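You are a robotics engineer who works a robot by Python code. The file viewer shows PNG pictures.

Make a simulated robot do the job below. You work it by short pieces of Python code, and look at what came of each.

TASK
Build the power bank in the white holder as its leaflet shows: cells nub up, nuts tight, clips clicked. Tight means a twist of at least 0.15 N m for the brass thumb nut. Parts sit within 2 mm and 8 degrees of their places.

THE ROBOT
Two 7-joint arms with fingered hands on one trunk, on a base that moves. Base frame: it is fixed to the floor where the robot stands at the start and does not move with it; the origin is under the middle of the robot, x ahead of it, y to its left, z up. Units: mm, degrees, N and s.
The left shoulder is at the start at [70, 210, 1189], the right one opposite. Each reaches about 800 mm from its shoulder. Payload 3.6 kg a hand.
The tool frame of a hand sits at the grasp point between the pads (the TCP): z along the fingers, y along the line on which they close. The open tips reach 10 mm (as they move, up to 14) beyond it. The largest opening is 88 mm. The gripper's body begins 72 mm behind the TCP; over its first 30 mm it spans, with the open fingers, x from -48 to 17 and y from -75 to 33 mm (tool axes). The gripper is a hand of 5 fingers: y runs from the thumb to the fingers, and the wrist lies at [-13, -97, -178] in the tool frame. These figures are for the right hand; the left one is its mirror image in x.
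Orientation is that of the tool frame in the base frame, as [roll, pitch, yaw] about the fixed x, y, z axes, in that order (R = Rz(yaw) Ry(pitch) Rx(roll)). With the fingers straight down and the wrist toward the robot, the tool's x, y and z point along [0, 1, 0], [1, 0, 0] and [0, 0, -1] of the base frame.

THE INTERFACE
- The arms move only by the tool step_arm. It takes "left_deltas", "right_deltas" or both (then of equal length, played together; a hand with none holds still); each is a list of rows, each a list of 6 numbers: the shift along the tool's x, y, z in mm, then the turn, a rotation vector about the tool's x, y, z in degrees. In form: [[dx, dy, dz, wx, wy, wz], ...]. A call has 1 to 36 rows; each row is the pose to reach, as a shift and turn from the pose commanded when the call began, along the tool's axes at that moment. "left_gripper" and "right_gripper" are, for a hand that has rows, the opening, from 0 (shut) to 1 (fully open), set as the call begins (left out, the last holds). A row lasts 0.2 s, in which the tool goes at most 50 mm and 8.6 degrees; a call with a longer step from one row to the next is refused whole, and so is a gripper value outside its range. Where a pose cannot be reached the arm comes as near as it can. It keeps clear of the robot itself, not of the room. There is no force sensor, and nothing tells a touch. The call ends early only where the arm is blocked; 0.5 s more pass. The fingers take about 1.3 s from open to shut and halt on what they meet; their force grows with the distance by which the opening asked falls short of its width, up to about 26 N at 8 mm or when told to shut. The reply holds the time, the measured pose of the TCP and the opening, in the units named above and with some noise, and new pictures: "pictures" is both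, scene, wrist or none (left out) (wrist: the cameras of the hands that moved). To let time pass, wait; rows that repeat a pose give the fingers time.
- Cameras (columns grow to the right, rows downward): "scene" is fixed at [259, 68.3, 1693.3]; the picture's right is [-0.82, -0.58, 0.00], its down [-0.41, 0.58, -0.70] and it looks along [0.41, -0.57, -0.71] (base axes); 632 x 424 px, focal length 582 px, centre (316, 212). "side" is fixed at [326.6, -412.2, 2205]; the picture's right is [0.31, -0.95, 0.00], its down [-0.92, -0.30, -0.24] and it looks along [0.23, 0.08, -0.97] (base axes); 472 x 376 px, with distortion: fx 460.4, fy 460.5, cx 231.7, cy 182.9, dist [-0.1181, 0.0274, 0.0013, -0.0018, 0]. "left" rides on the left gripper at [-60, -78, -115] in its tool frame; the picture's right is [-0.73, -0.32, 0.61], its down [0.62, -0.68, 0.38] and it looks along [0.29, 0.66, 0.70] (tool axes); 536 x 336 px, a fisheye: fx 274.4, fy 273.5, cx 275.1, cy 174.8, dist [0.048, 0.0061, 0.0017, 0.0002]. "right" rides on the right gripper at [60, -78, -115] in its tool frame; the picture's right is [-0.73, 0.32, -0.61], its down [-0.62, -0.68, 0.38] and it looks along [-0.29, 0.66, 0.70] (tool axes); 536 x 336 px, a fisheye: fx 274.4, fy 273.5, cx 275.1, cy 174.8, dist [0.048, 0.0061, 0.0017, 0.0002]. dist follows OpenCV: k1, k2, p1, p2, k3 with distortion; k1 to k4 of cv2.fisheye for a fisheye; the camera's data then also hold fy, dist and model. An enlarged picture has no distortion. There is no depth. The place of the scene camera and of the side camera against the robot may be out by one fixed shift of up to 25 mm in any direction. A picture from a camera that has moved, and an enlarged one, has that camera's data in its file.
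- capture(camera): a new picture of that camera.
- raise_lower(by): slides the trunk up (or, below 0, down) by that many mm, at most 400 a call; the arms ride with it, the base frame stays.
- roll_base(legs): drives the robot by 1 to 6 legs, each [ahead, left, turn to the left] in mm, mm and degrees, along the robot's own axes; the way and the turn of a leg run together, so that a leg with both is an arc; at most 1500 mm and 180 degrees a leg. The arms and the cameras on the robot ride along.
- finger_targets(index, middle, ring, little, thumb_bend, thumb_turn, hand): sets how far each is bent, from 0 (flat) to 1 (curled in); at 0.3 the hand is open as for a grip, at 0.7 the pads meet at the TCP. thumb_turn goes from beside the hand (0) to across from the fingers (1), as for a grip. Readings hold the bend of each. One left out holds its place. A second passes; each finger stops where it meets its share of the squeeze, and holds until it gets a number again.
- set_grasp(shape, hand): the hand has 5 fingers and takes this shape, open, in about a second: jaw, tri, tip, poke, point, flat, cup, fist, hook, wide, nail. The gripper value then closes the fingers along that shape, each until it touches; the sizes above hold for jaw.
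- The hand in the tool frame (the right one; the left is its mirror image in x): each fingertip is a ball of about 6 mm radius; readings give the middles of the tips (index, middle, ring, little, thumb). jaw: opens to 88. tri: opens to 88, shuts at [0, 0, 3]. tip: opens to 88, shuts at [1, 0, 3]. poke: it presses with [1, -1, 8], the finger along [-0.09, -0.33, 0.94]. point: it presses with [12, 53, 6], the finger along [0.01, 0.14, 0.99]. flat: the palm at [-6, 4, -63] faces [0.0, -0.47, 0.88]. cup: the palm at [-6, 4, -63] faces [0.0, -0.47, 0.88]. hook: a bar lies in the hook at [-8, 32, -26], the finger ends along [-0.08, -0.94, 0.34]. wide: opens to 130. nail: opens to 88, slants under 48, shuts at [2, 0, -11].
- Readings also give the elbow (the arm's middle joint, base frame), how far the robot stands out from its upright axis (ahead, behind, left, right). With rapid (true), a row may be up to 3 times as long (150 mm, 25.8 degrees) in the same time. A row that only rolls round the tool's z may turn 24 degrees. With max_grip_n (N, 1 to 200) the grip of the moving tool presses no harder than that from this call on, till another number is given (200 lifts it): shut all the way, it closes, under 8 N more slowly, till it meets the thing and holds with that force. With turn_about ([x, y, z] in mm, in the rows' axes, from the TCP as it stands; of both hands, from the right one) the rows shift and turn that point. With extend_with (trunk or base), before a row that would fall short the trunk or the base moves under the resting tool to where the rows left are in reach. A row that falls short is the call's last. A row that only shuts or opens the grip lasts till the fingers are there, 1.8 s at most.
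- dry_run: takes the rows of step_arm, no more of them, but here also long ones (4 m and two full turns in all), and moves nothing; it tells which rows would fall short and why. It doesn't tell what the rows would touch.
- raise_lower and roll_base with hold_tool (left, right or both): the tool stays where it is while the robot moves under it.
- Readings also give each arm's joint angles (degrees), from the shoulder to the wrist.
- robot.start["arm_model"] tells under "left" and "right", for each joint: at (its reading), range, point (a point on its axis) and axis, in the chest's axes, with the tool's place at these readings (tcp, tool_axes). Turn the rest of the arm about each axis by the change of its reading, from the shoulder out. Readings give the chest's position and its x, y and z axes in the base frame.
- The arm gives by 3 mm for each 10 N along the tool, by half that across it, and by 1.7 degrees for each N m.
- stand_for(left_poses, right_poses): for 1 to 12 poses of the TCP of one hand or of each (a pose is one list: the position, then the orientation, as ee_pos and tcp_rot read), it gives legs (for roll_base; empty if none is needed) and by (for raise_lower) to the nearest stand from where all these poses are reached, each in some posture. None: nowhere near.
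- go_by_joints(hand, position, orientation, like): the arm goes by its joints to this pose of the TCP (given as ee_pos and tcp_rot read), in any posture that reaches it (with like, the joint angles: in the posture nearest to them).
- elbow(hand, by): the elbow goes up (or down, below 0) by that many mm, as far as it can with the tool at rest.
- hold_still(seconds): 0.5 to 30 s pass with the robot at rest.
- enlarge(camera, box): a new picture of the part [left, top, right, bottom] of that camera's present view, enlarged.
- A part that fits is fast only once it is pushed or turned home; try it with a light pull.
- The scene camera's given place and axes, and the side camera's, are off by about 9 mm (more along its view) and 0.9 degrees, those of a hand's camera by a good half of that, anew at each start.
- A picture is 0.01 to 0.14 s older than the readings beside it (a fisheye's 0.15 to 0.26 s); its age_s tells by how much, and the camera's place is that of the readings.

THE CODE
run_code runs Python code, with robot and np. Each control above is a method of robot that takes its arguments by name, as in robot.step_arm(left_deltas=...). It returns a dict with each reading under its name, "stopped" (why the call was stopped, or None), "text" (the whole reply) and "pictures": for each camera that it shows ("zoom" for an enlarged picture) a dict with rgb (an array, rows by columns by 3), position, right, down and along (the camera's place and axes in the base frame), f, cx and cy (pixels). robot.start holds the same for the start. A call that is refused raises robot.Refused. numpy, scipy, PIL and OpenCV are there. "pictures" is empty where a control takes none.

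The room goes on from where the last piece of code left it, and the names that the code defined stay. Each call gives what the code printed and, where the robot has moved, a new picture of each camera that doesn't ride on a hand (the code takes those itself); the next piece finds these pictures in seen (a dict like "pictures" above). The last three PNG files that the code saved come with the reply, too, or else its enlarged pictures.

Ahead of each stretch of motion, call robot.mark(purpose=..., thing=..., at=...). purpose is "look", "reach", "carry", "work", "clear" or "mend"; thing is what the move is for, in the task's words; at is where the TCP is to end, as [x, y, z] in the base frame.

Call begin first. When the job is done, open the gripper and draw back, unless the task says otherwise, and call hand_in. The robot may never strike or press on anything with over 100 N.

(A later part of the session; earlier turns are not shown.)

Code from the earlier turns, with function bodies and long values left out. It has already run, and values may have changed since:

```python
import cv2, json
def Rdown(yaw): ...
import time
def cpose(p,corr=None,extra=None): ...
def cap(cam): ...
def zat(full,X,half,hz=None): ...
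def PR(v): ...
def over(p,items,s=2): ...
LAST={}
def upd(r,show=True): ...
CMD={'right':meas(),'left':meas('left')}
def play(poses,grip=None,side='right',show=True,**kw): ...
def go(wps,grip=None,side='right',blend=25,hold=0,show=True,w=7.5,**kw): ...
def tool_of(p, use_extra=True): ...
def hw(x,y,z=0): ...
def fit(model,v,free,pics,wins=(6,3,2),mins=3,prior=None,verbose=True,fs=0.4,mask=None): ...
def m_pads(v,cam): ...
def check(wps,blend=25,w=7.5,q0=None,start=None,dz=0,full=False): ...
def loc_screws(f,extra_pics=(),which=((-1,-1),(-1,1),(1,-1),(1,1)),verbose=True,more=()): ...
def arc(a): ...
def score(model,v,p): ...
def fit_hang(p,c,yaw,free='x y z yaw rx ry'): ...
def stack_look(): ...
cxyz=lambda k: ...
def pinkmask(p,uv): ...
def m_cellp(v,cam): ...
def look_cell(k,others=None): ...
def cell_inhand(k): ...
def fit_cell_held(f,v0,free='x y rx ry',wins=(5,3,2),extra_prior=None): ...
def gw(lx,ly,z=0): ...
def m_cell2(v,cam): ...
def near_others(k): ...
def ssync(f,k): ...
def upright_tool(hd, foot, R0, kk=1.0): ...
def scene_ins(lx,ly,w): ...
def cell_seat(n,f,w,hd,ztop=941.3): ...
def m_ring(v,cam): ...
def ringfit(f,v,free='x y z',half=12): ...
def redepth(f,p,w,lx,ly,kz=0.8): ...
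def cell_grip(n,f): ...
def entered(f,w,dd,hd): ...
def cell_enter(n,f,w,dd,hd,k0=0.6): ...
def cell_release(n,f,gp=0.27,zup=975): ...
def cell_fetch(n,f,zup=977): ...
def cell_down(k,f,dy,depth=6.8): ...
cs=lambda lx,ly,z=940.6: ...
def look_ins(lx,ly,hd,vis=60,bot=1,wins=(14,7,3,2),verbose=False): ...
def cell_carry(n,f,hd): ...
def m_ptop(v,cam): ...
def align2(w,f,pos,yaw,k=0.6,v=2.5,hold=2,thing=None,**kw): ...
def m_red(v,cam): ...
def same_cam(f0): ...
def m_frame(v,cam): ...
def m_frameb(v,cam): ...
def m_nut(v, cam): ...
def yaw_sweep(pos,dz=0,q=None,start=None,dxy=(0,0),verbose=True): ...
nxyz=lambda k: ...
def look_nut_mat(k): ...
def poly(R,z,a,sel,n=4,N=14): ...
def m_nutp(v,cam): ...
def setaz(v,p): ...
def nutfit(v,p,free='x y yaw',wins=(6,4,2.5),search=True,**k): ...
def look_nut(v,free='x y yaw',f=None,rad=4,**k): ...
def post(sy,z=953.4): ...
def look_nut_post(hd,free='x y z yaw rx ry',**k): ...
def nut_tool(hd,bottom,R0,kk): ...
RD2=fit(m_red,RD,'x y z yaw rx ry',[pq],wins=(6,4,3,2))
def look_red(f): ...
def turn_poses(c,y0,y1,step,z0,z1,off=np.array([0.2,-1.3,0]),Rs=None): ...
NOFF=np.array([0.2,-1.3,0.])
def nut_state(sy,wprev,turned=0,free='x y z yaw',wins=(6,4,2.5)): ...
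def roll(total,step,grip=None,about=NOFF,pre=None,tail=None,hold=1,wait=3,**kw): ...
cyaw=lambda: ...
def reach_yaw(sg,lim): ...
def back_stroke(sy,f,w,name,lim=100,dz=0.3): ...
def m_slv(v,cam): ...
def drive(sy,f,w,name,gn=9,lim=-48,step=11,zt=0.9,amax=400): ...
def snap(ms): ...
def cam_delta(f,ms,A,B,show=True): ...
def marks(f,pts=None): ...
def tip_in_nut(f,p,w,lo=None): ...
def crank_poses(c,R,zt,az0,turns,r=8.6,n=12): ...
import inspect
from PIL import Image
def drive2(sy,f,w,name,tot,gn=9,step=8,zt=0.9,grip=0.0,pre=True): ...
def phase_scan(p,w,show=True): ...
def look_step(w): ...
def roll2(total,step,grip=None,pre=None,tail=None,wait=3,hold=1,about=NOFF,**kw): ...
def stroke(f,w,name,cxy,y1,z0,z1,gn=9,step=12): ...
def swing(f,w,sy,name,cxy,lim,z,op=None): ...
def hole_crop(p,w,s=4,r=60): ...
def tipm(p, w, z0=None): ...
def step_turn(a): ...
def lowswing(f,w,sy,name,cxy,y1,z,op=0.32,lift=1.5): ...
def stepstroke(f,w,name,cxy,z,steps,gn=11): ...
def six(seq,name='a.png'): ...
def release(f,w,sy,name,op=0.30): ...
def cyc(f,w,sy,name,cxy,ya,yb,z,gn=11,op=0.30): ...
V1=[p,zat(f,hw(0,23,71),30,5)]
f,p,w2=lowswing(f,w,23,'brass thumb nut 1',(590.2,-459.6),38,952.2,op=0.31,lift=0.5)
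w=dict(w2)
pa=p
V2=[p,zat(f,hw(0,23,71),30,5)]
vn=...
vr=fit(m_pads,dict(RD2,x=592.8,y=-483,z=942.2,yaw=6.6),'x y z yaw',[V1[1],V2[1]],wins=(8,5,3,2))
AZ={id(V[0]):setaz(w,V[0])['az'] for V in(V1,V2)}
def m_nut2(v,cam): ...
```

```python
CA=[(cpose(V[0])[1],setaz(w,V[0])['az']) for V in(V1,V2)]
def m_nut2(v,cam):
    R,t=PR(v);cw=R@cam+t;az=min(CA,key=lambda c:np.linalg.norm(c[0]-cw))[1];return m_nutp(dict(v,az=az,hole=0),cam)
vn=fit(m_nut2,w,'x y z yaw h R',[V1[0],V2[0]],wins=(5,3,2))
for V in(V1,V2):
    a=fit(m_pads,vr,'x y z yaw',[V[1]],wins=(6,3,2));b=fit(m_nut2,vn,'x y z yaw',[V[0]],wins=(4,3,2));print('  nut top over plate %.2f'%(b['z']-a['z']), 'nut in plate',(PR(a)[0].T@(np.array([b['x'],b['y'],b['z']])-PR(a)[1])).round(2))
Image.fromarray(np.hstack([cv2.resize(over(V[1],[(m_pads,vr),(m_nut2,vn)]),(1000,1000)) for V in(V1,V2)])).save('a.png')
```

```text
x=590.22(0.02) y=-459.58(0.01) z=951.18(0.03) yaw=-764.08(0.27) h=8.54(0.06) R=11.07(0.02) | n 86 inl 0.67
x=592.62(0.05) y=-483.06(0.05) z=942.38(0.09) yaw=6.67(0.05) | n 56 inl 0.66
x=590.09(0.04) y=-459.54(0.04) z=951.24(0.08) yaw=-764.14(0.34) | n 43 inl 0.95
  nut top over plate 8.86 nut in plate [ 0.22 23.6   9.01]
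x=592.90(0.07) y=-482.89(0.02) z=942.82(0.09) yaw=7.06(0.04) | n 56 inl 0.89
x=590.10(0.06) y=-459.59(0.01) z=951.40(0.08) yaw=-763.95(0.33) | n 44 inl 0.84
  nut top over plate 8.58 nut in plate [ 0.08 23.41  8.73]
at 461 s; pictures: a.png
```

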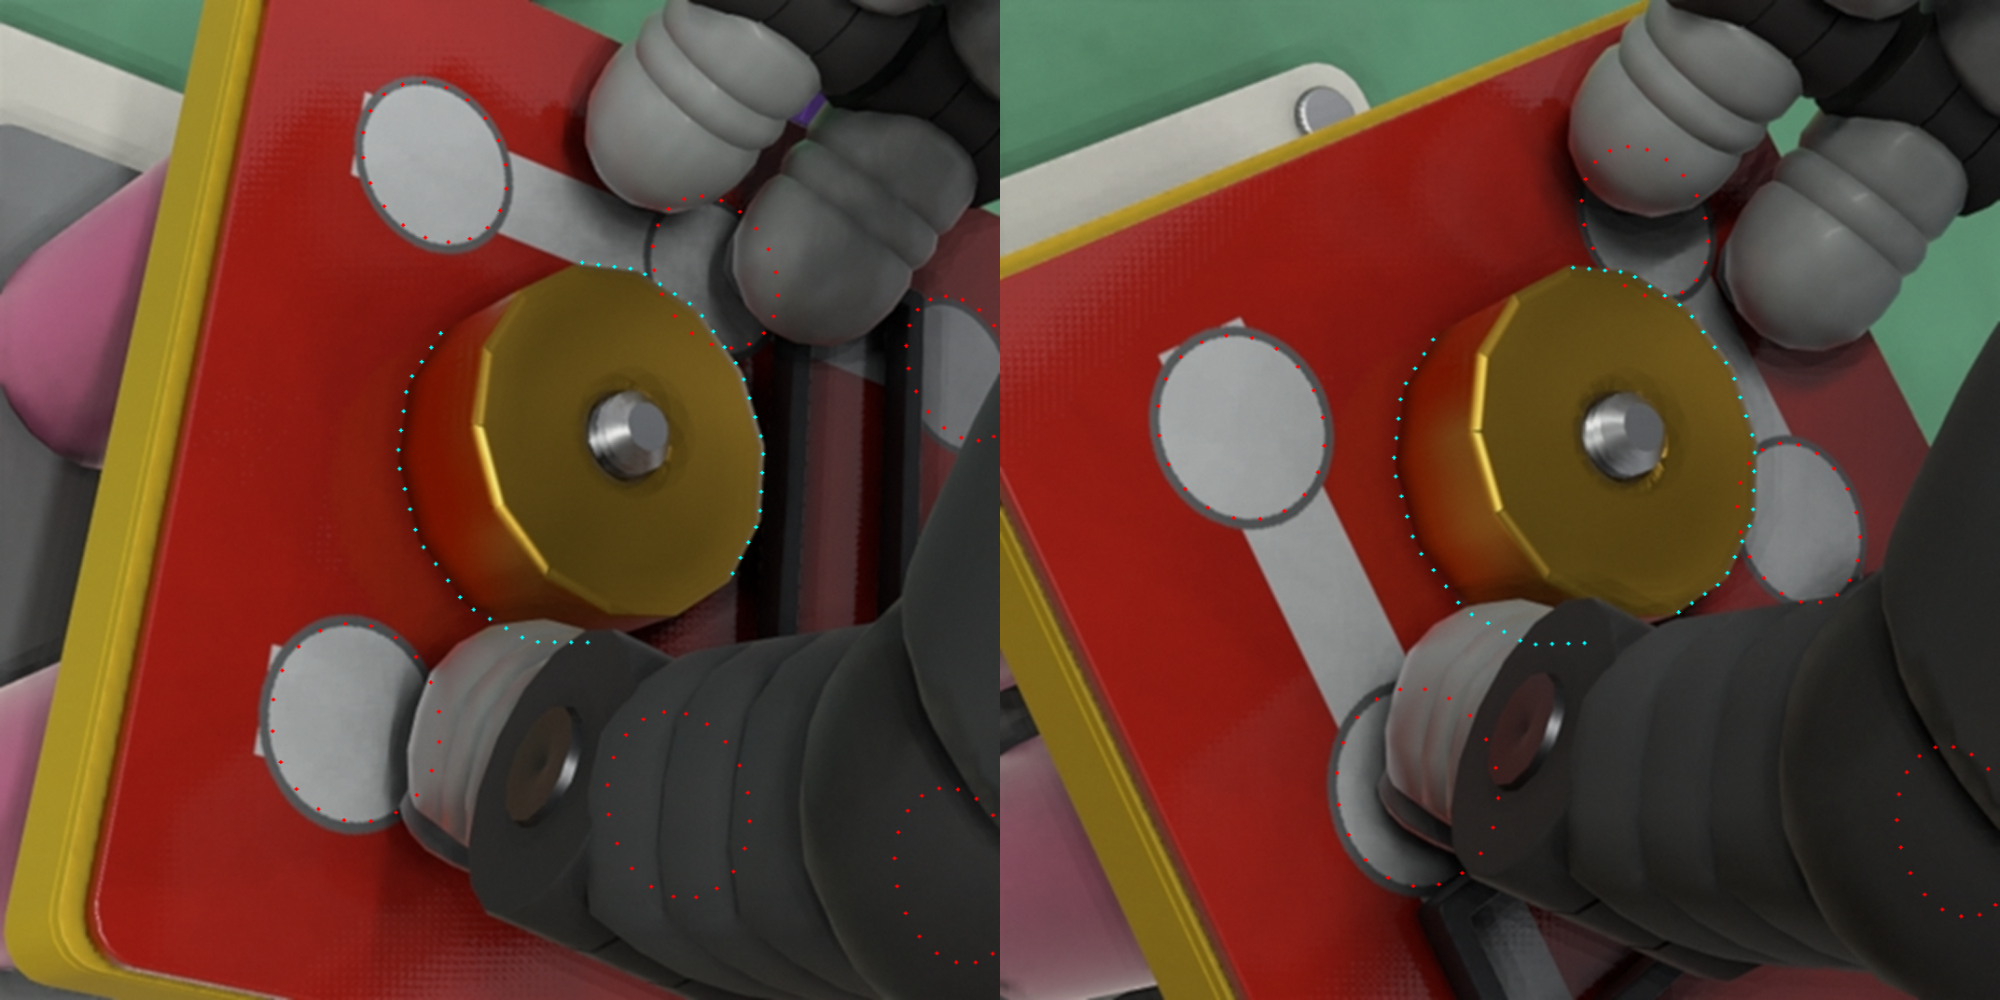

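```python
TIPH=2.2
def drv(f,w,sy,name,cxy,yb,z,gn=11,op=0.31,lift=1.5):
    ya=cyaw();Rt,tt=tool_of(f);d=(np.r_[cxy,0]-Rt@NOFF)-tt;d[:2]*=0.6;d[2]=(z-tt[2])*0.8
    robot.mark(purpose='work',thing=name,at=list(map(float,CMD['right'][1]+d)))
    roll2(ya-yb,10,grip=0.0,pre=d,wait=3,max_grip_n=gn,hold=2)
    f,pb=look_step(w);ms=marks(f);A=snap(ms);pq,rl=look_red(f)
    r=robot.step_arm(right_deltas=[[0,0,0,0,0,0]],right_gripper=op);upd(r,False)
    B=snap(ms);e=cam_delta(f,ms,A,B)
    f,p,w2=nut_state(sy,w,ya-yb-3);print('  turned %.1f of %.1f tip %.2f'%(w['yaw']-w2['yaw'],ya-yb,tipm(p,w2)[0]))
    return f,p,w2,pb
f,p,w,pb=drv(f,w,23,'brass thumb nut 1',(590.2,-459.6),-24,951.5);six([pa,pb,p])
Image.fromarray(hole_crop(p,w)[0]).save('b.png')
```

```text
cmd yaw -24.00 cam yaw -24.07 lag -0.07 err [-0.63  1.04 -0.15] open 4.2 [[7.0, 7.6, 2.7], [-6.4, 8.0, 3.3]] [-4.6, -10.6, 2.2]
x=592.44(0.04) y=-481.53(0.07) z=943.36(0.12) yaw=5.97(0.05) | n 102 inl 0.62
marks 11 turn deg [-0.19 -0.22 -0.11] +- 0.005 shift [ 0.96 -1.69  1.6 ] rms 2.08 => twist 0.063 N m
x=590.54(0.04) y=-460.07(0.07) z=950.14(0.10) yaw=-816.03(0.44) | n 58 inl 0.83
   nut in tool [[ 0.18 -1.86  2.34]] open 28.0
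   t 465.9 screws 3 tool [ 592.15 -461.    952.49] yaw -24.17 err [ 0.49 -0.76  1.35] | tip over nut 2.28 (0.02) q [  95.  112. -116.  136.   36.  -63.   76.]
  turned 52.2 of 62.0 tip 2.10
at 467 s; pictures: scene, side, a.png, b.png
```

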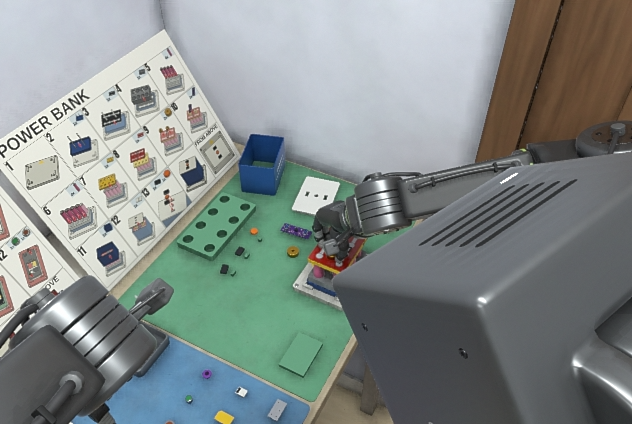

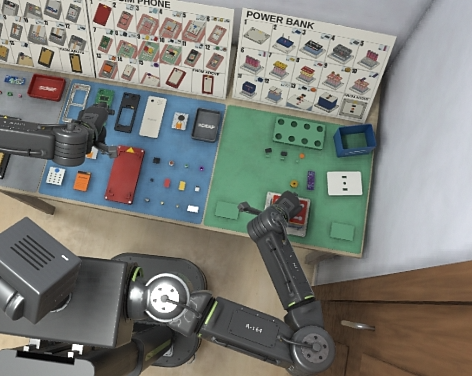

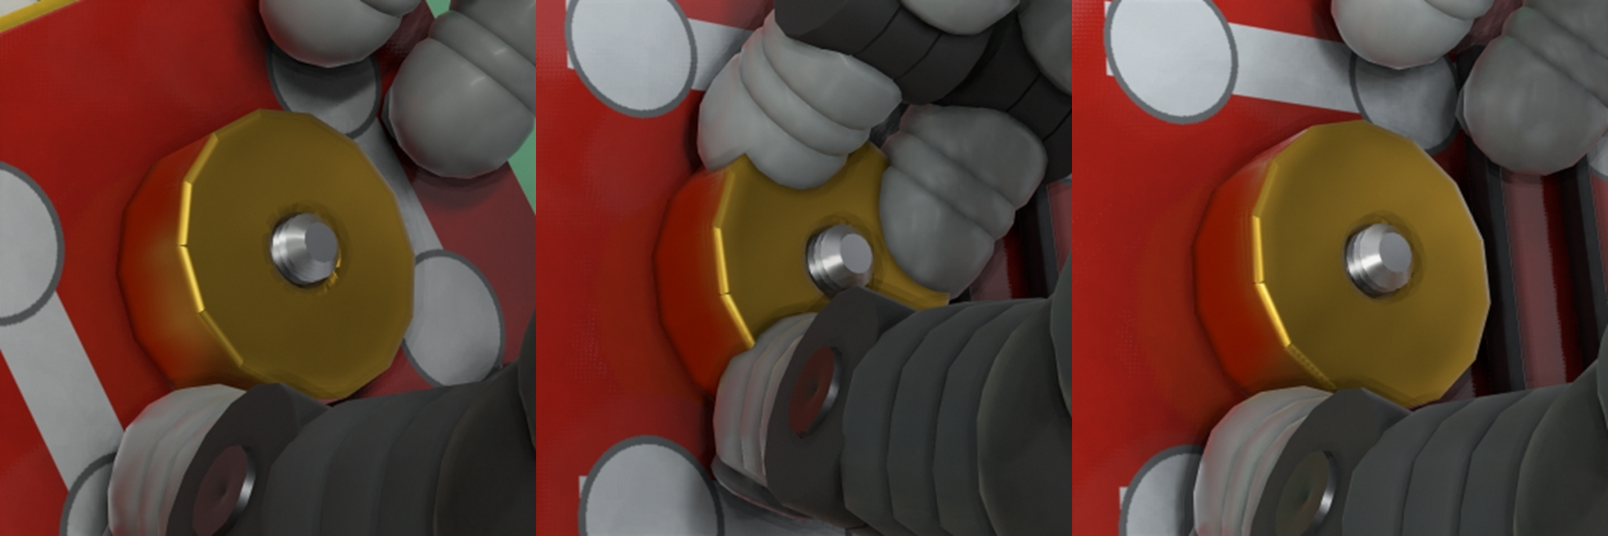

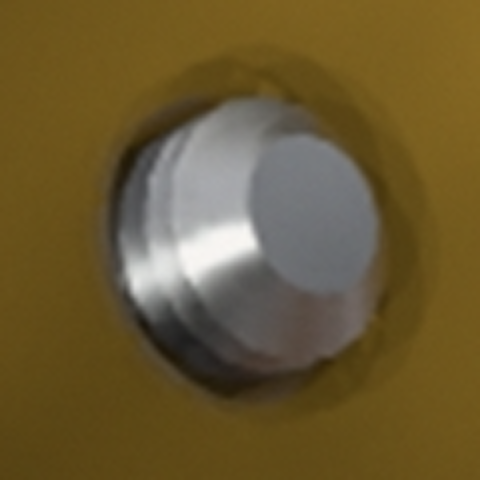

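```python
pk=p
f,p,w2=lowswing(f,w,23,'brass thumb nut 1',(590.2,-459.6),36,951.8,op=0.31,lift=1.5);print('moved on return',w2['yaw']-w['yaw'],tipm(p,w2));w=dict(w2);pa=p;look_red(f)
f,p,seq=stepstroke(f,w,'brass thumb nut 1',(590.1,-459.5),951.4,[9,9,9,9,9],gn=14)
six([pa]+seq);pq,r=look_red(f)
```

```text
x=589.90(0.08) y=-457.80(0.01) z=950.03(0.10) yaw=-815.02(0.42) | n 58 inl 0.71
   nut in tool [[1.01 0.22 1.04]] open 27.6
   t 468.7 screws 2 tool [ 590.31 -458.75  951.07] yaw 36.29 err [-0.98 -0.16  0.41] | tip over nut 2.32 (0.02) q [  82.  113. -103.  119.  100.  -36.  -28.]
moved on return 1.0118114176375457 (np.float64(2.1516236993729763), np.float64(0.011186593850846848), np.float64(3.064115309417393))
x=591.79(0.06) y=-480.82(0.03) z=942.81(0.09) yaw=7.29(0.05) | n 113 inl 0.47
cmd yaw 27.00 cam yaw 26.78 lag -0.22 err [-1.28 -0.74  1.57] open 2.2 [[9.6, 5.6, 3.5], [-7.1, 7.4, 2.8]] [0.5, -11.9, 2.8]
cmd yaw 18.00 cam yaw 17.23 lag -0.77 err [-0.65  0.07 -0.44] open 1.9 [[7.9, 4.9, 3.1], [-8.9, 6.8, 3.2]] [-3.0, -11.2, 2.1]
cmd yaw 9.00 cam yaw 8.79 lag -0.21 err [-3.88 -0.59  0.59] open 0.0 [[8.6, 6.6, 3.6], [-9.4, 2.4, 2.1]] [-4.1, -8.5, 1.6]
cmd yaw -0.00 cam yaw 0.28 lag 0.28 err [-0.62  2.17  6.07] open 0.0 [[8.8, 2.4, 3.1], [-8.0, 0.1, 1.0]] [-6.4, -7.6, 1.7]
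x=593.50(0.04) y=-482.05(0.04) z=941.66(0.08) yaw=6.51(0.04) | n 157 inl 0.75
at 479 s; pictures: scene, side, a.png
```

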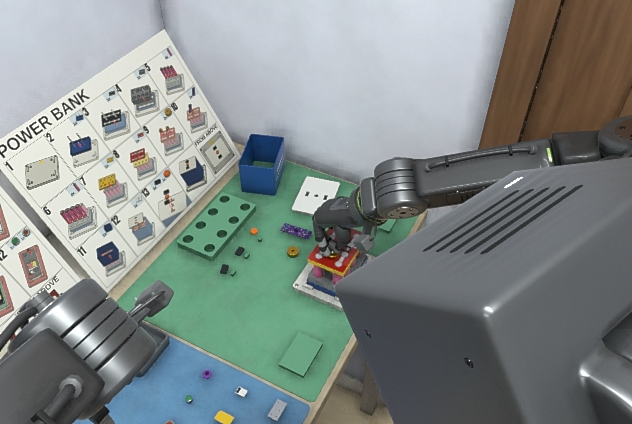

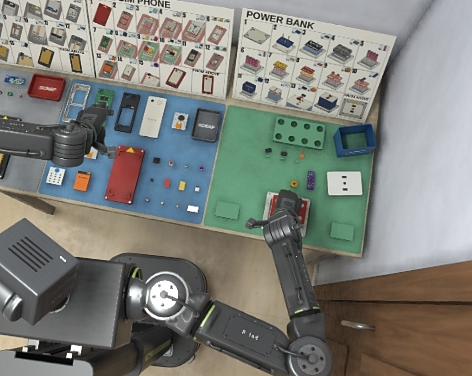

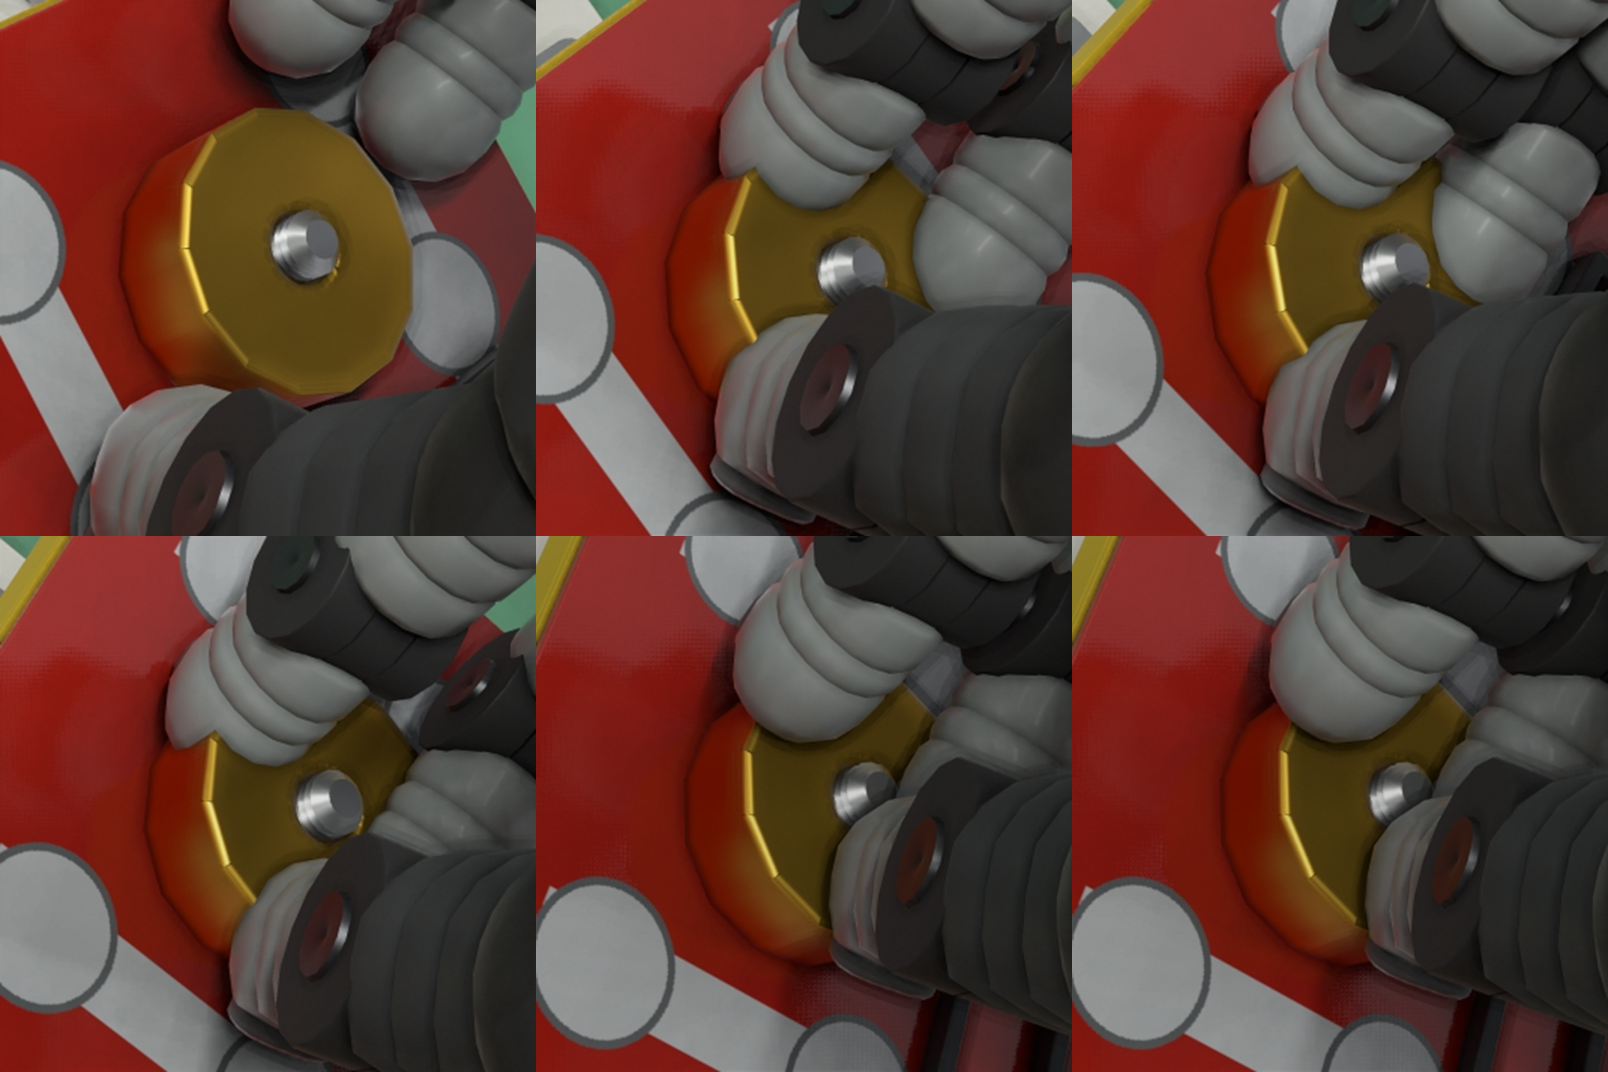

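```python
f=cap('right');loc_screws(f,verbose=False);ms=marks(f);A=snap(ms);print(LAST['right_bend'],LAST['right_fingertips'])
robot.mark(purpose='work',thing='brass thumb nut 1',at=list(map(float,CMD['right'][1])))
r=robot.step_arm(right_deltas=[[0,0,0,0,0,0]],right_gripper=0.36);upd(r,True);time.sleep(0.4)
B=snap(ms);e=cam_delta(f,ms,A,B)
f,p,w2=nut_state(23,dict(w,x=590.2,y=-459.5,z=950.8),0);print('  turned %.1f tip %.2f'%(w['yaw']-w2['yaw'],tipm(p,w2)[0]),LAST['right_bend'],LAST['right_fingertips'])
pq,r=look_red(f);six([p,pq,pk])
```

```text
[0.7, 0.73, 1.0, 1.0, 0.69, 1.0] [[8.8, 2.4, 3.1], [-8.0, 0.1, 1.0], [-21.1, -4.5, -55.1], [-30.5, -4.9, -59.3], [-6.4, -7.6, 1.7]]
t 480.0 stop None pos [592.3, -459.5, 951.5] rot [179.5, 0.0, 89.9] open 39.6 q [85.9, 114.8, -108.2, 131.4, 48.8, -42.4, 46.1] elbow [240.3, -585.0, 1223.0] chest z 1225.2
marks 11 turn deg [-0.2   0.45 -0.54] +- 0.006 shift [-0.44 -2.57 -5.47] rms 2.66 => twist 0.315 N m
x=590.67(0.06) y=-460.07(0.04) z=950.12(0.09) yaw=-820.02(0.41) | n 67 inl 0.76
   nut in tool [[-0.27 -0.32  1.33]] open 39.6
   t 480.0 screws 3 tool [ 590.99 -459.8   951.45] yaw -0.24 err [-1.01 -0.33  0.53] | tip over nut 2.23 (0.08) q [  86.  115. -108.  131.   49.  -42.   46.]
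  turned 5.0 tip 2.24 [0.56, 0.56, 0.95, 0.96, 0.49, 0.97] [[6.7, 21.5, 3.1], [-7.5, 21.8, 3.5], [-21.0, -5.9, -46.7], [-31.4, -7.3, -52.1], [3.5, -32.0, 3.1]]
x=593.67(0.06) y=-482.14(0.05) z=941.67(0.10) yaw=6.66(0.05) | n 122 inl 0.59
at 480 s; pictures: scene, side, a.png
```

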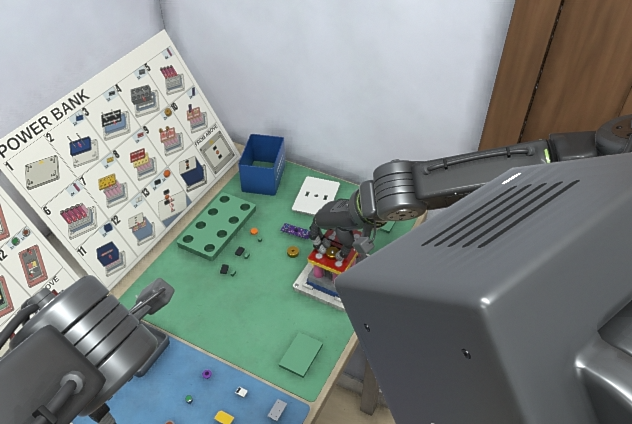

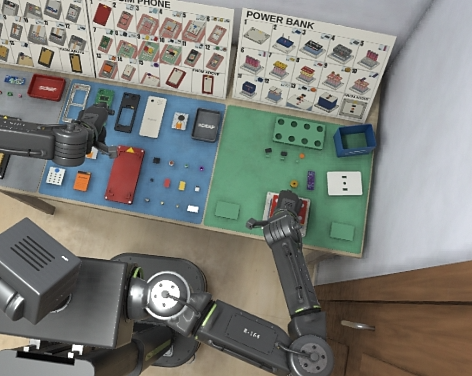

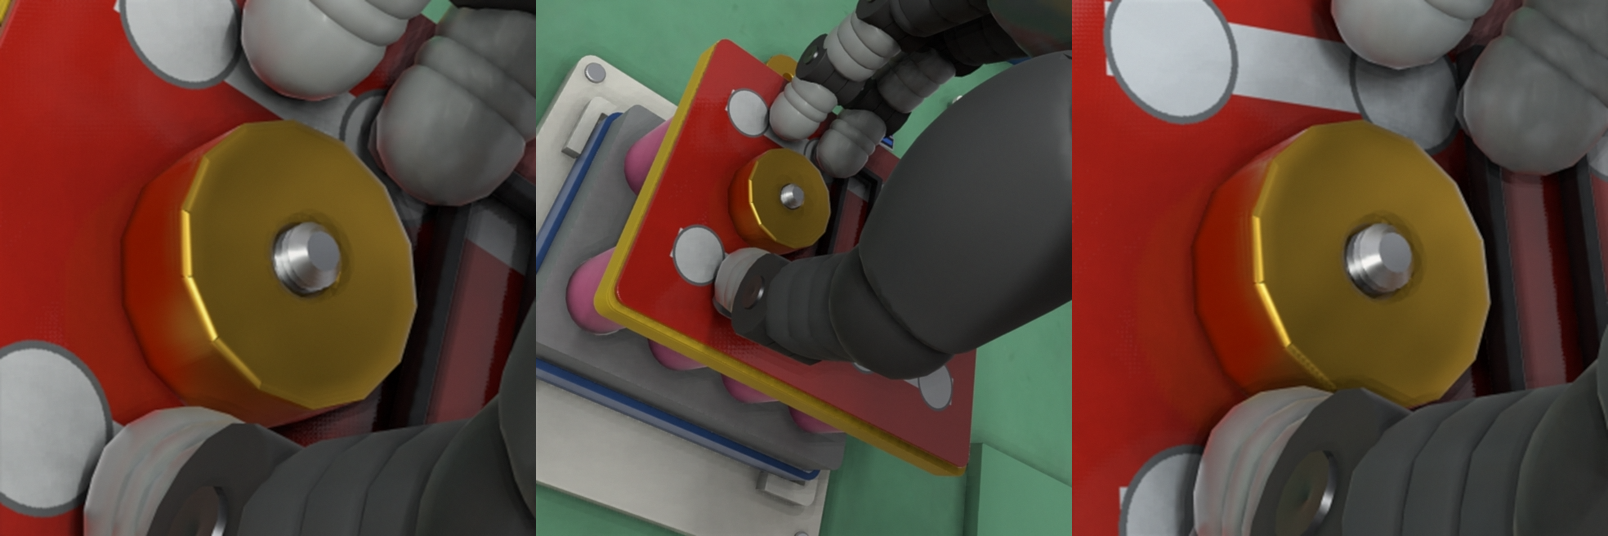

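```python
w=dict(w2,x=590.3,y=-459.7,z=950.8);pa=p
Rt,tt=tool_of(f);d=(np.r_[590.3,-459.7,0]-Rt@NOFF)-tt;d[:2]*=0.6;d[2]=(951.7-tt[2])*0.8;print(d)
robot.mark(purpose='work',thing='brass thumb nut 1',at=list(map(float,CMD['right'][1]+d)))
roll2(16,8,grip=0.10,pre=d,wait=5,max_grip_n=200,hold=3)
f,pb=look_step(w);print(LAST['time'],LAST['right_bend']);pq,rl=look_red(f)
six([pa,pb,pq])
```

```text
[ 0.37 -0.06  0.2 ]
cmd yaw -16.00 cam yaw -15.95 lag 0.05 err [-0.99 -0.22  0.15] open 12.6 [[7.6, 9.0, 2.7], [-5.5, 10.4, 2.7]] [1.0, -12.5, 2.1]
483.2 [0.7, 0.67, 1.0, 1.0, 0.63, 1.0]
x=591.60(0.04) y=-480.62(0.06) z=944.73(0.10) yaw=6.71(0.05) | n 107 inl 0.52
at 483 s; pictures: scene, side, a.png
```

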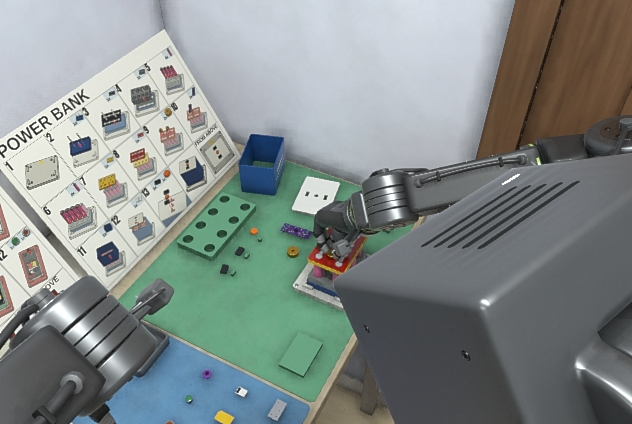

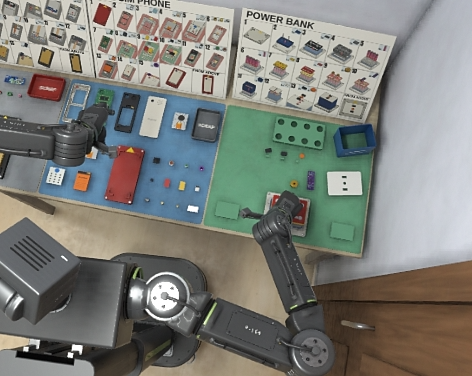

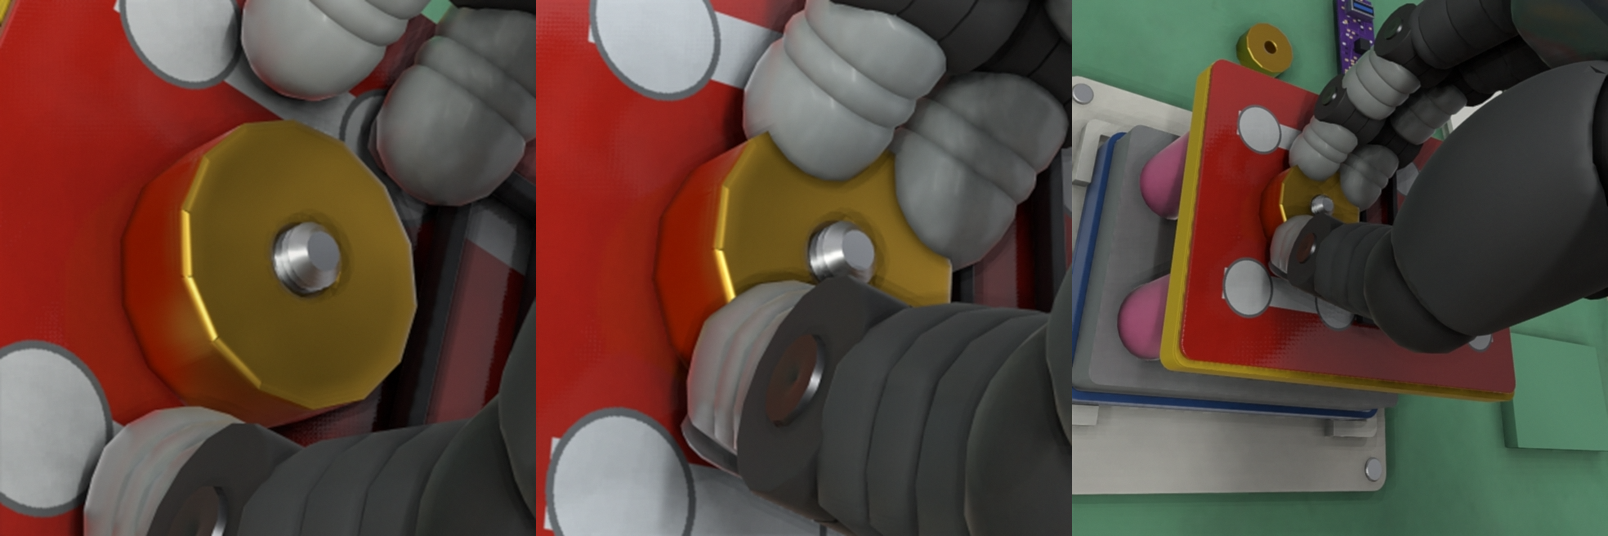

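```python
robot.mark(purpose='work',thing='brass thumb nut 1',at=list(map(float,CMD['right'][1])))
pa=pb
roll2(9,5,grip=0.0,wait=2,hold=3)
f,pb=look_step(w);print(LAST['time'],LAST['right_bend']);pq,rl=look_red(f)
six([pa,pb,pq])
```

```text
cmd yaw -25.00 cam yaw -24.96 lag 0.04 err [-2.16  0.99 -0.04] open 0.0 [[3.9, -9.9, -5.4], [-9.4, -12.0, -5.0]] [-0.3, 18.6, -10.3]
485.4 [0.77, 0.77, 1.0, 1.0, 0.87, 1.0]
x=592.99(0.07) y=-483.49(0.13) z=942.25(0.20) yaw=9.24(0.10) | n 55 inl 0.58
at 485 s; pictures: scene, side, a.png
```

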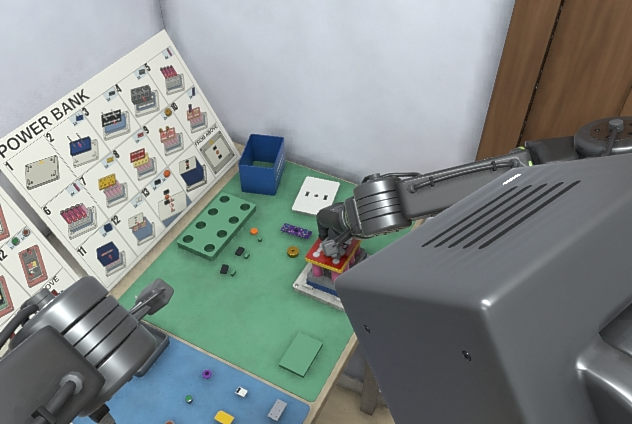

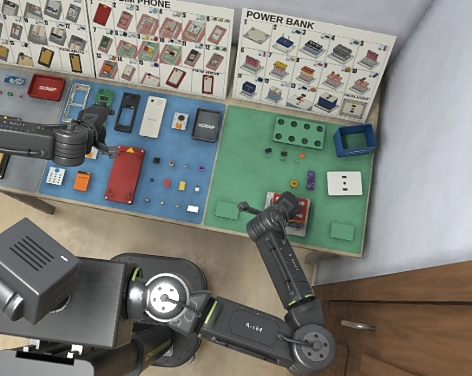

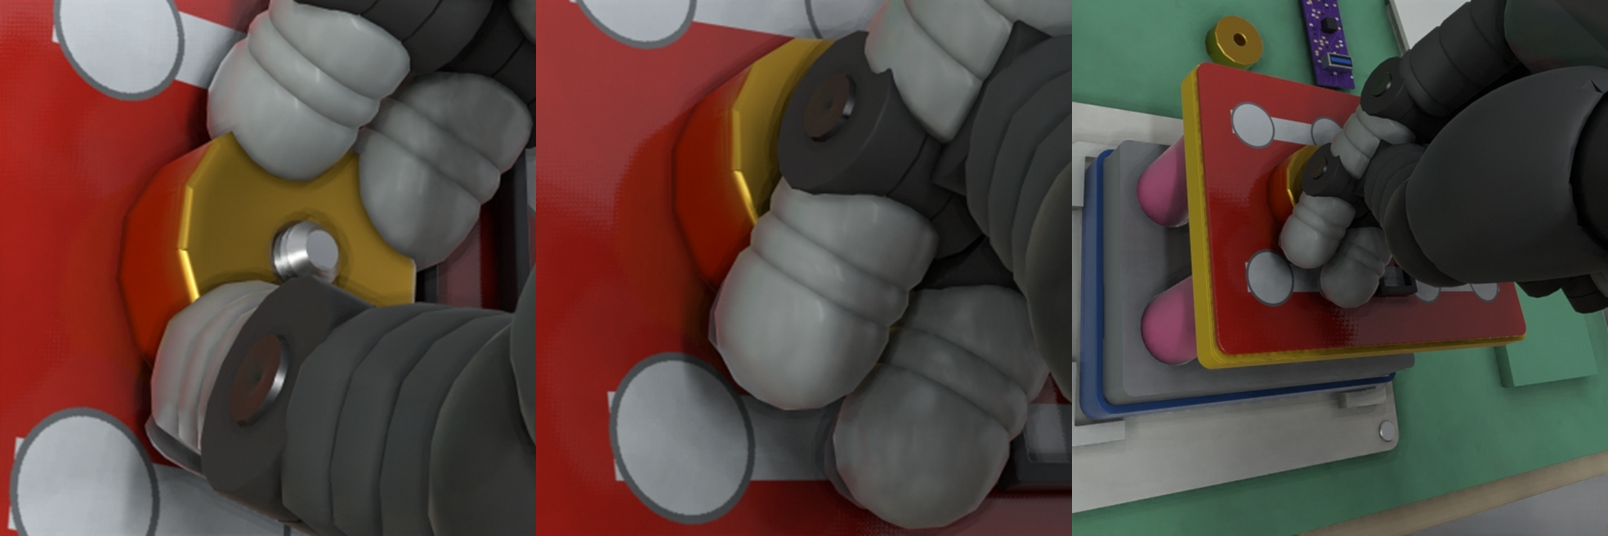

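```python
Image.fromarray(f['rgb']).resize((1340,840)).save('a.png')
sc=cap('scene');q=zat(sc,hw(0,0,45),75,50);Image.fromarray(q['rgb']).save('b.png')
ims=[]
for sx,sy in[(-1,1),(1,1),(-1,-1)]:
    q=zat(f,hw(36*sx,51*sy,5),20,8)
    if q is not None: ims.append(cv2.resize(q['rgb'],(536,536)))
Image.fromarray(np.hstack(ims)).save('c.png')
```

```text
at 485 s; pictures: a.png, b.png, c.png
```

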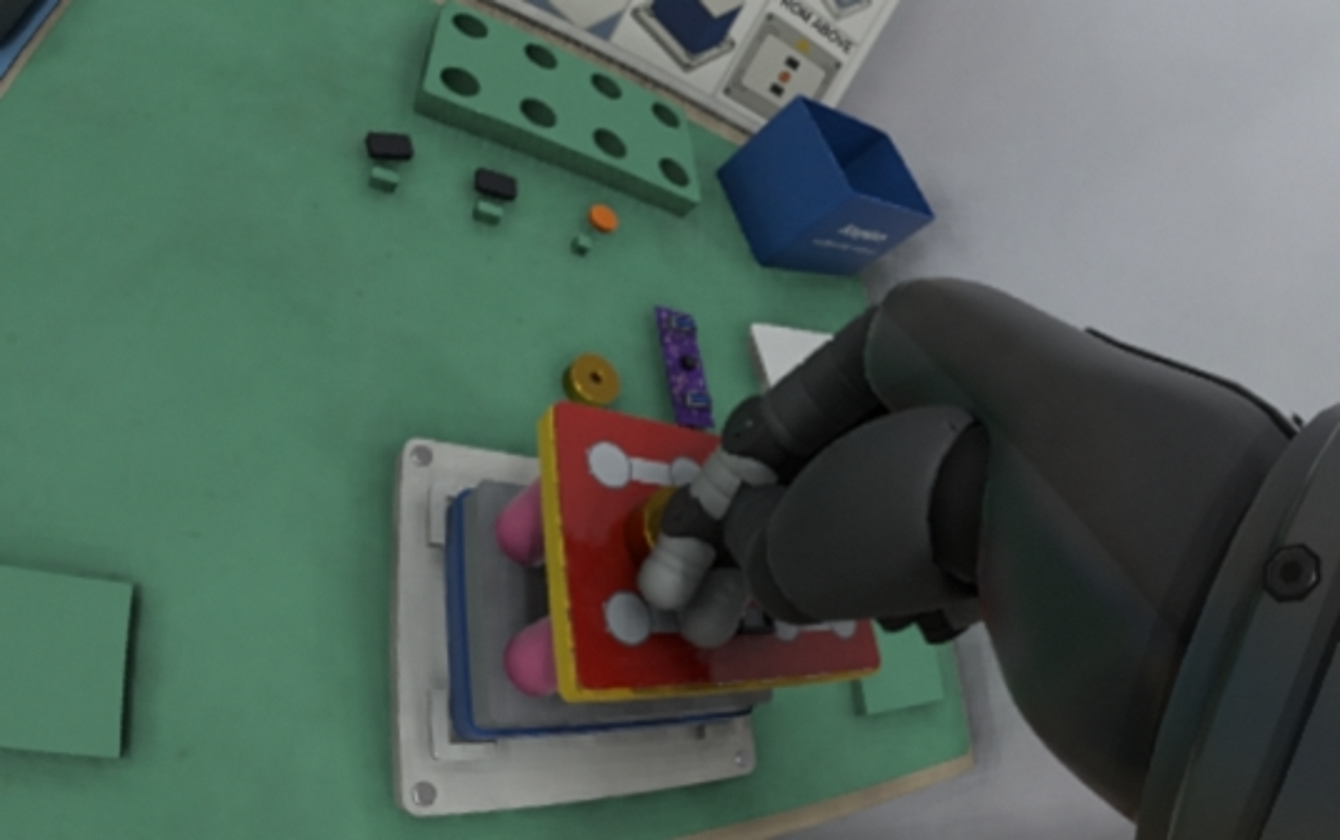

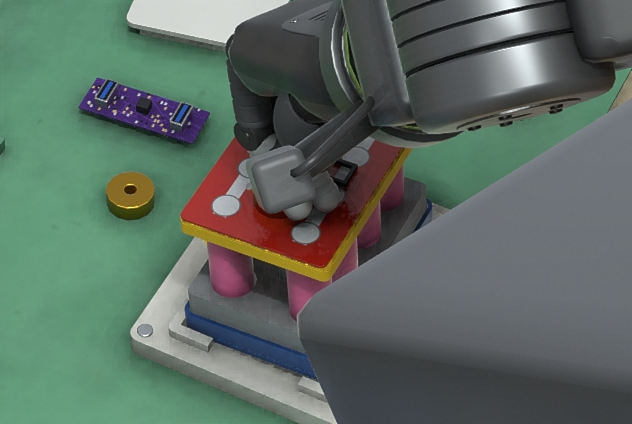

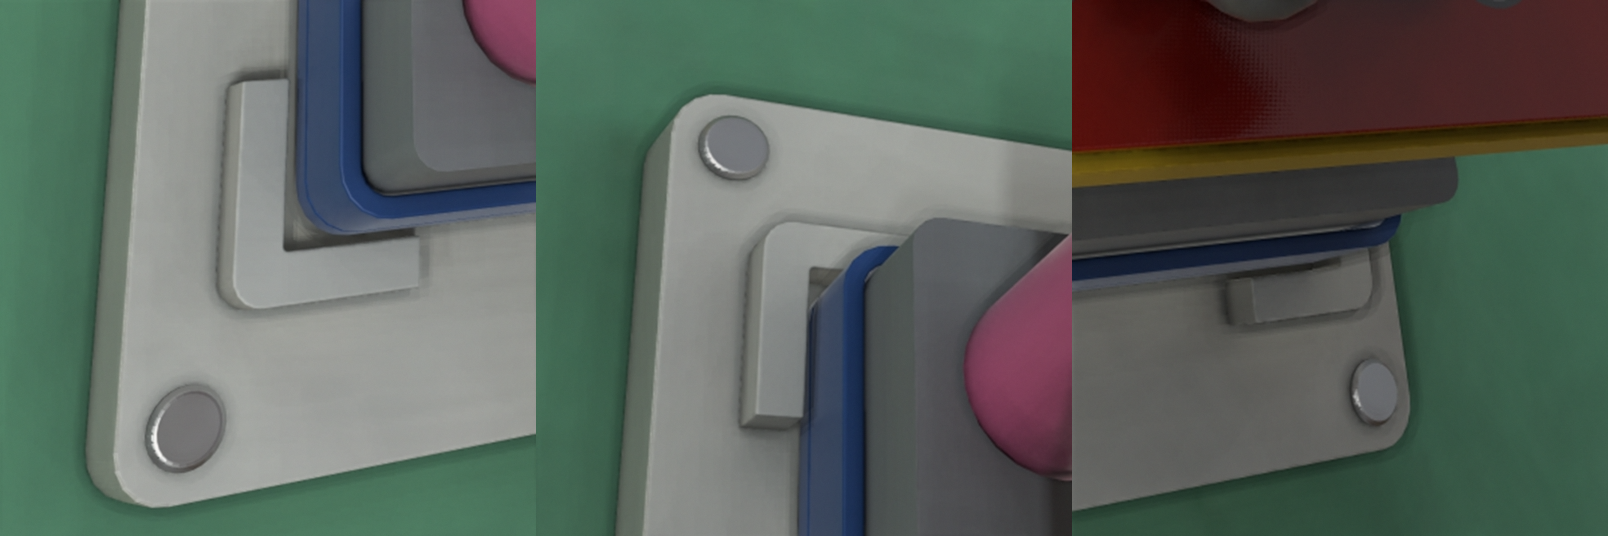

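```python
R0,t0=CMD['right']
robot.mark(purpose='mend',thing='power bank stack',at=list(map(float,t0+[-4,0,16])))
ps=[(R0,t0+np.array(d)) for d in[(-1.5,-0.2,0.3),(-3,-0.4,0.6),(-4.5,-0.6,1.5),(-5,-0.6,4),(-5,-0.6,8),(-5,-0.6,13),(-5,-0.6,16)]]
play(ps,max_grip_n=9)
time.sleep(0.3);f=cap('right');loc_screws(f,verbose=False);pq,rl=look_red(f);print(LAST['right_fingertips'])
ims=[]
for sx,sy in[(-1,1),(1,1),(-1,-1)]:
    q=zat(f,hw(36*sx,51*sy,5),20,8)
    if q is not None: ims.append(cv2.resize(q['rgb'],(536,536)))
Image.fromarray(np.hstack(ims)).save('c.png');Image.fromarray(pq['rgb']).save('a.png')
```

```text
t 487.2 stop None pos [585.4, -461.1, 966.7] rot [-180.0, -0.3, 65.0] open 0.0 q [92.9, 112.7, -111.3, 137.6, 38.7, -64.7, 75.7] elbow [248.0, -586.3, 1207.7] chest z 1225.1
   off cmd [-1.76 -0.43 -0.42] [0.18 0.06 0.  ]
x=593.32(0.03) y=-482.46(0.06) z=941.40(0.08) yaw=6.70(0.04) | n 161 inl 0.79
[[5.2, -3.1, -0.8], [-7.7, -7.4, -2.2], [-20.6, -4.1, -54.4], [-30.7, -5.2, -58.9], [0.5, 15.3, -6.4]]
at 487 s; pictures: scene, side, c.png, a.png
```

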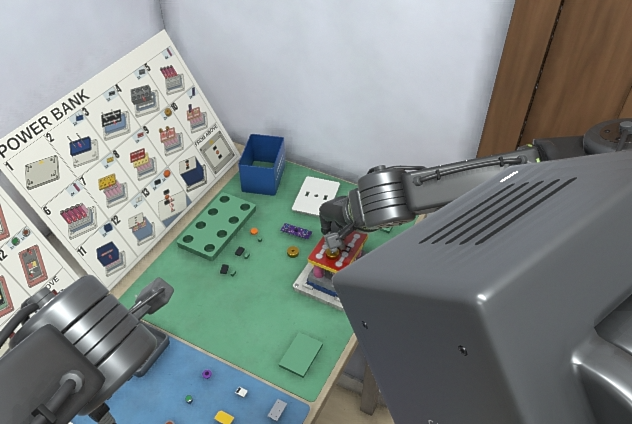

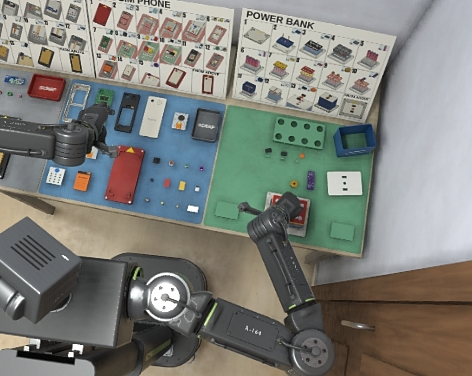

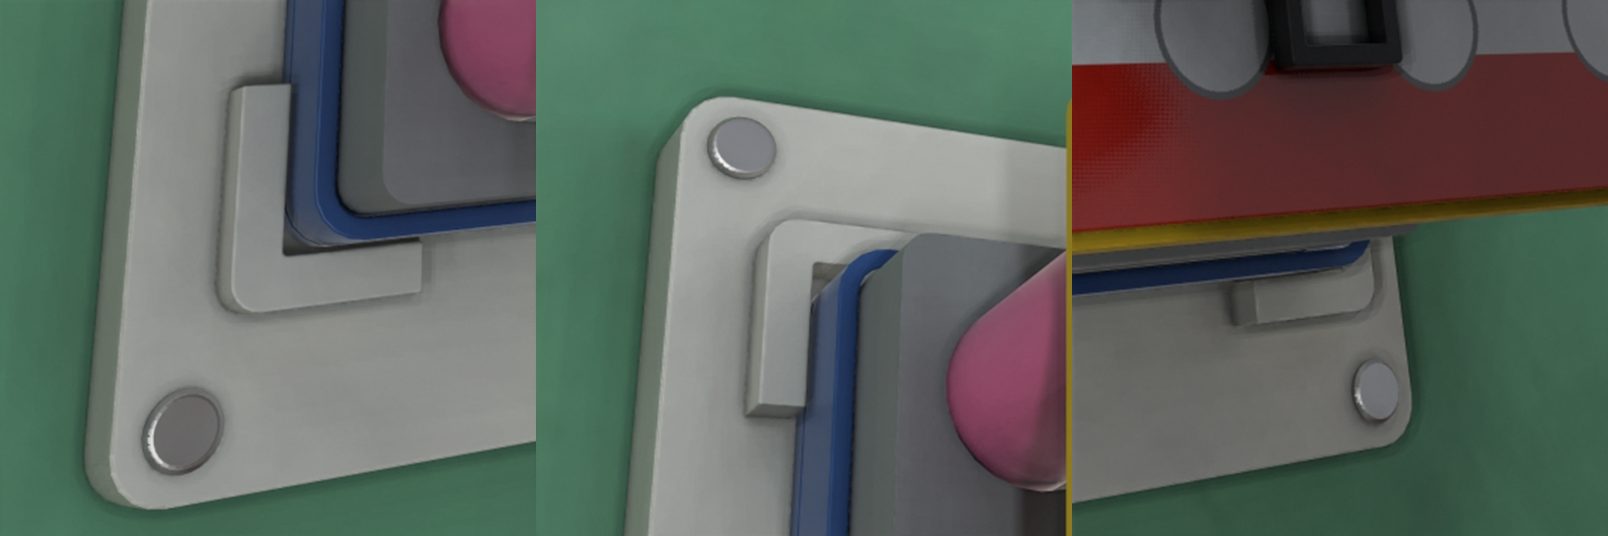

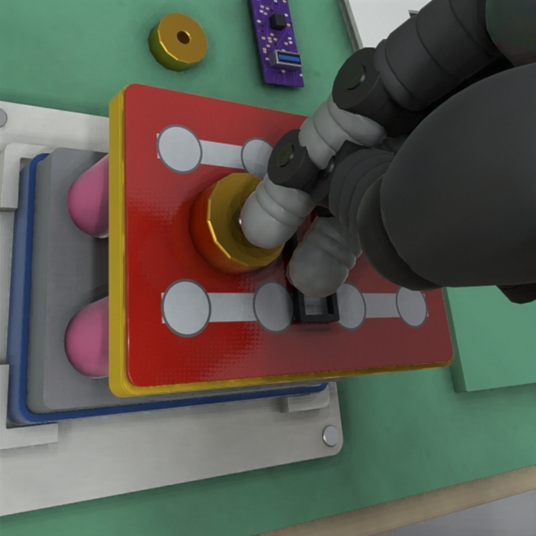

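```python
R0,t0=CMD['right'];ssync(f,0.3)
cN1=np.array([590.5,-459.8,950.7]);POFF=np.array([0.,1.0,0.])
R1=Rdown(25);t1=cN1-R1@POFF
robot.mark(purpose='mend',thing='brass thumb nut 1',at=list(map(float,np.r_[t1[:2],975])))
wps=[(CMD['right'][1]+[0,0,7],R0,6),(np.r_[t1[:2],975.],R1,8)]
check(wps);go(wps,grip=0.45,blend=3,max_grip_n=200)
print(LAST['right_fingertips'])
f,p,w2=nut_state(23,dict(w,x=590.5,y=-459.8,z=950.7),0);print('  turned %.1f tip %.2f'%(w['yaw']-w2['yaw'],tipm(p,w2)[0]))
pq,rl=look_red(f);six([p,pq,pq])
```

```text
arm err [-0.06 -1.25 -3.15]
rows 9 min|q6| 38 max step 15 margin 6 err 0.0 end q [  84.  116. -100.  124.   87.  -38.   -7.] elbow [ 235. -585. 1232.]
t 489.4 stop None pos [589.1, -460.3, 976.3] rot [-179.8, 0.2, 115.0] open 37.9 q [81.8, 116.4, -98.2, 124.9, 87.6, -38.4, -6.1] elbow [234.5, -582.0, 1231.9] chest z 1221.8
   off cmd [-0.49 -0.08  1.3 ] [-0.27  0.1  -0.  ]
[[7.6, 25.2, 3.5], [-7.7, 26.9, 3.3], [-21.7, -5.6, -47.2], [-30.5, -6.5, -52.2], [-0.1, -26.4, 3.0]]
x=590.42(0.07) y=-459.79(0.02) z=950.38(0.11) yaw=-823.06(0.40) | n 67 inl 0.90
   nut in tool [[-0.21  1.08 25.44]] open 37.9
   t 489.4 screws 3 tool [ 589.46 -460.05  975.82] yaw 23.90 err [-0.13  0.17  0.82] | tip over nut 2.07 (0.04) q [ 82. 116. -98. 125.  88. -38.  -6.]
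  turned 3.0 tip 2.08
x=593.37(0.05) y=-482.15(0.02) z=941.39(0.07) yaw=6.66(0.03) | n 171 inl 0.74
at 489 s; pictures: scene, side, a.png
```

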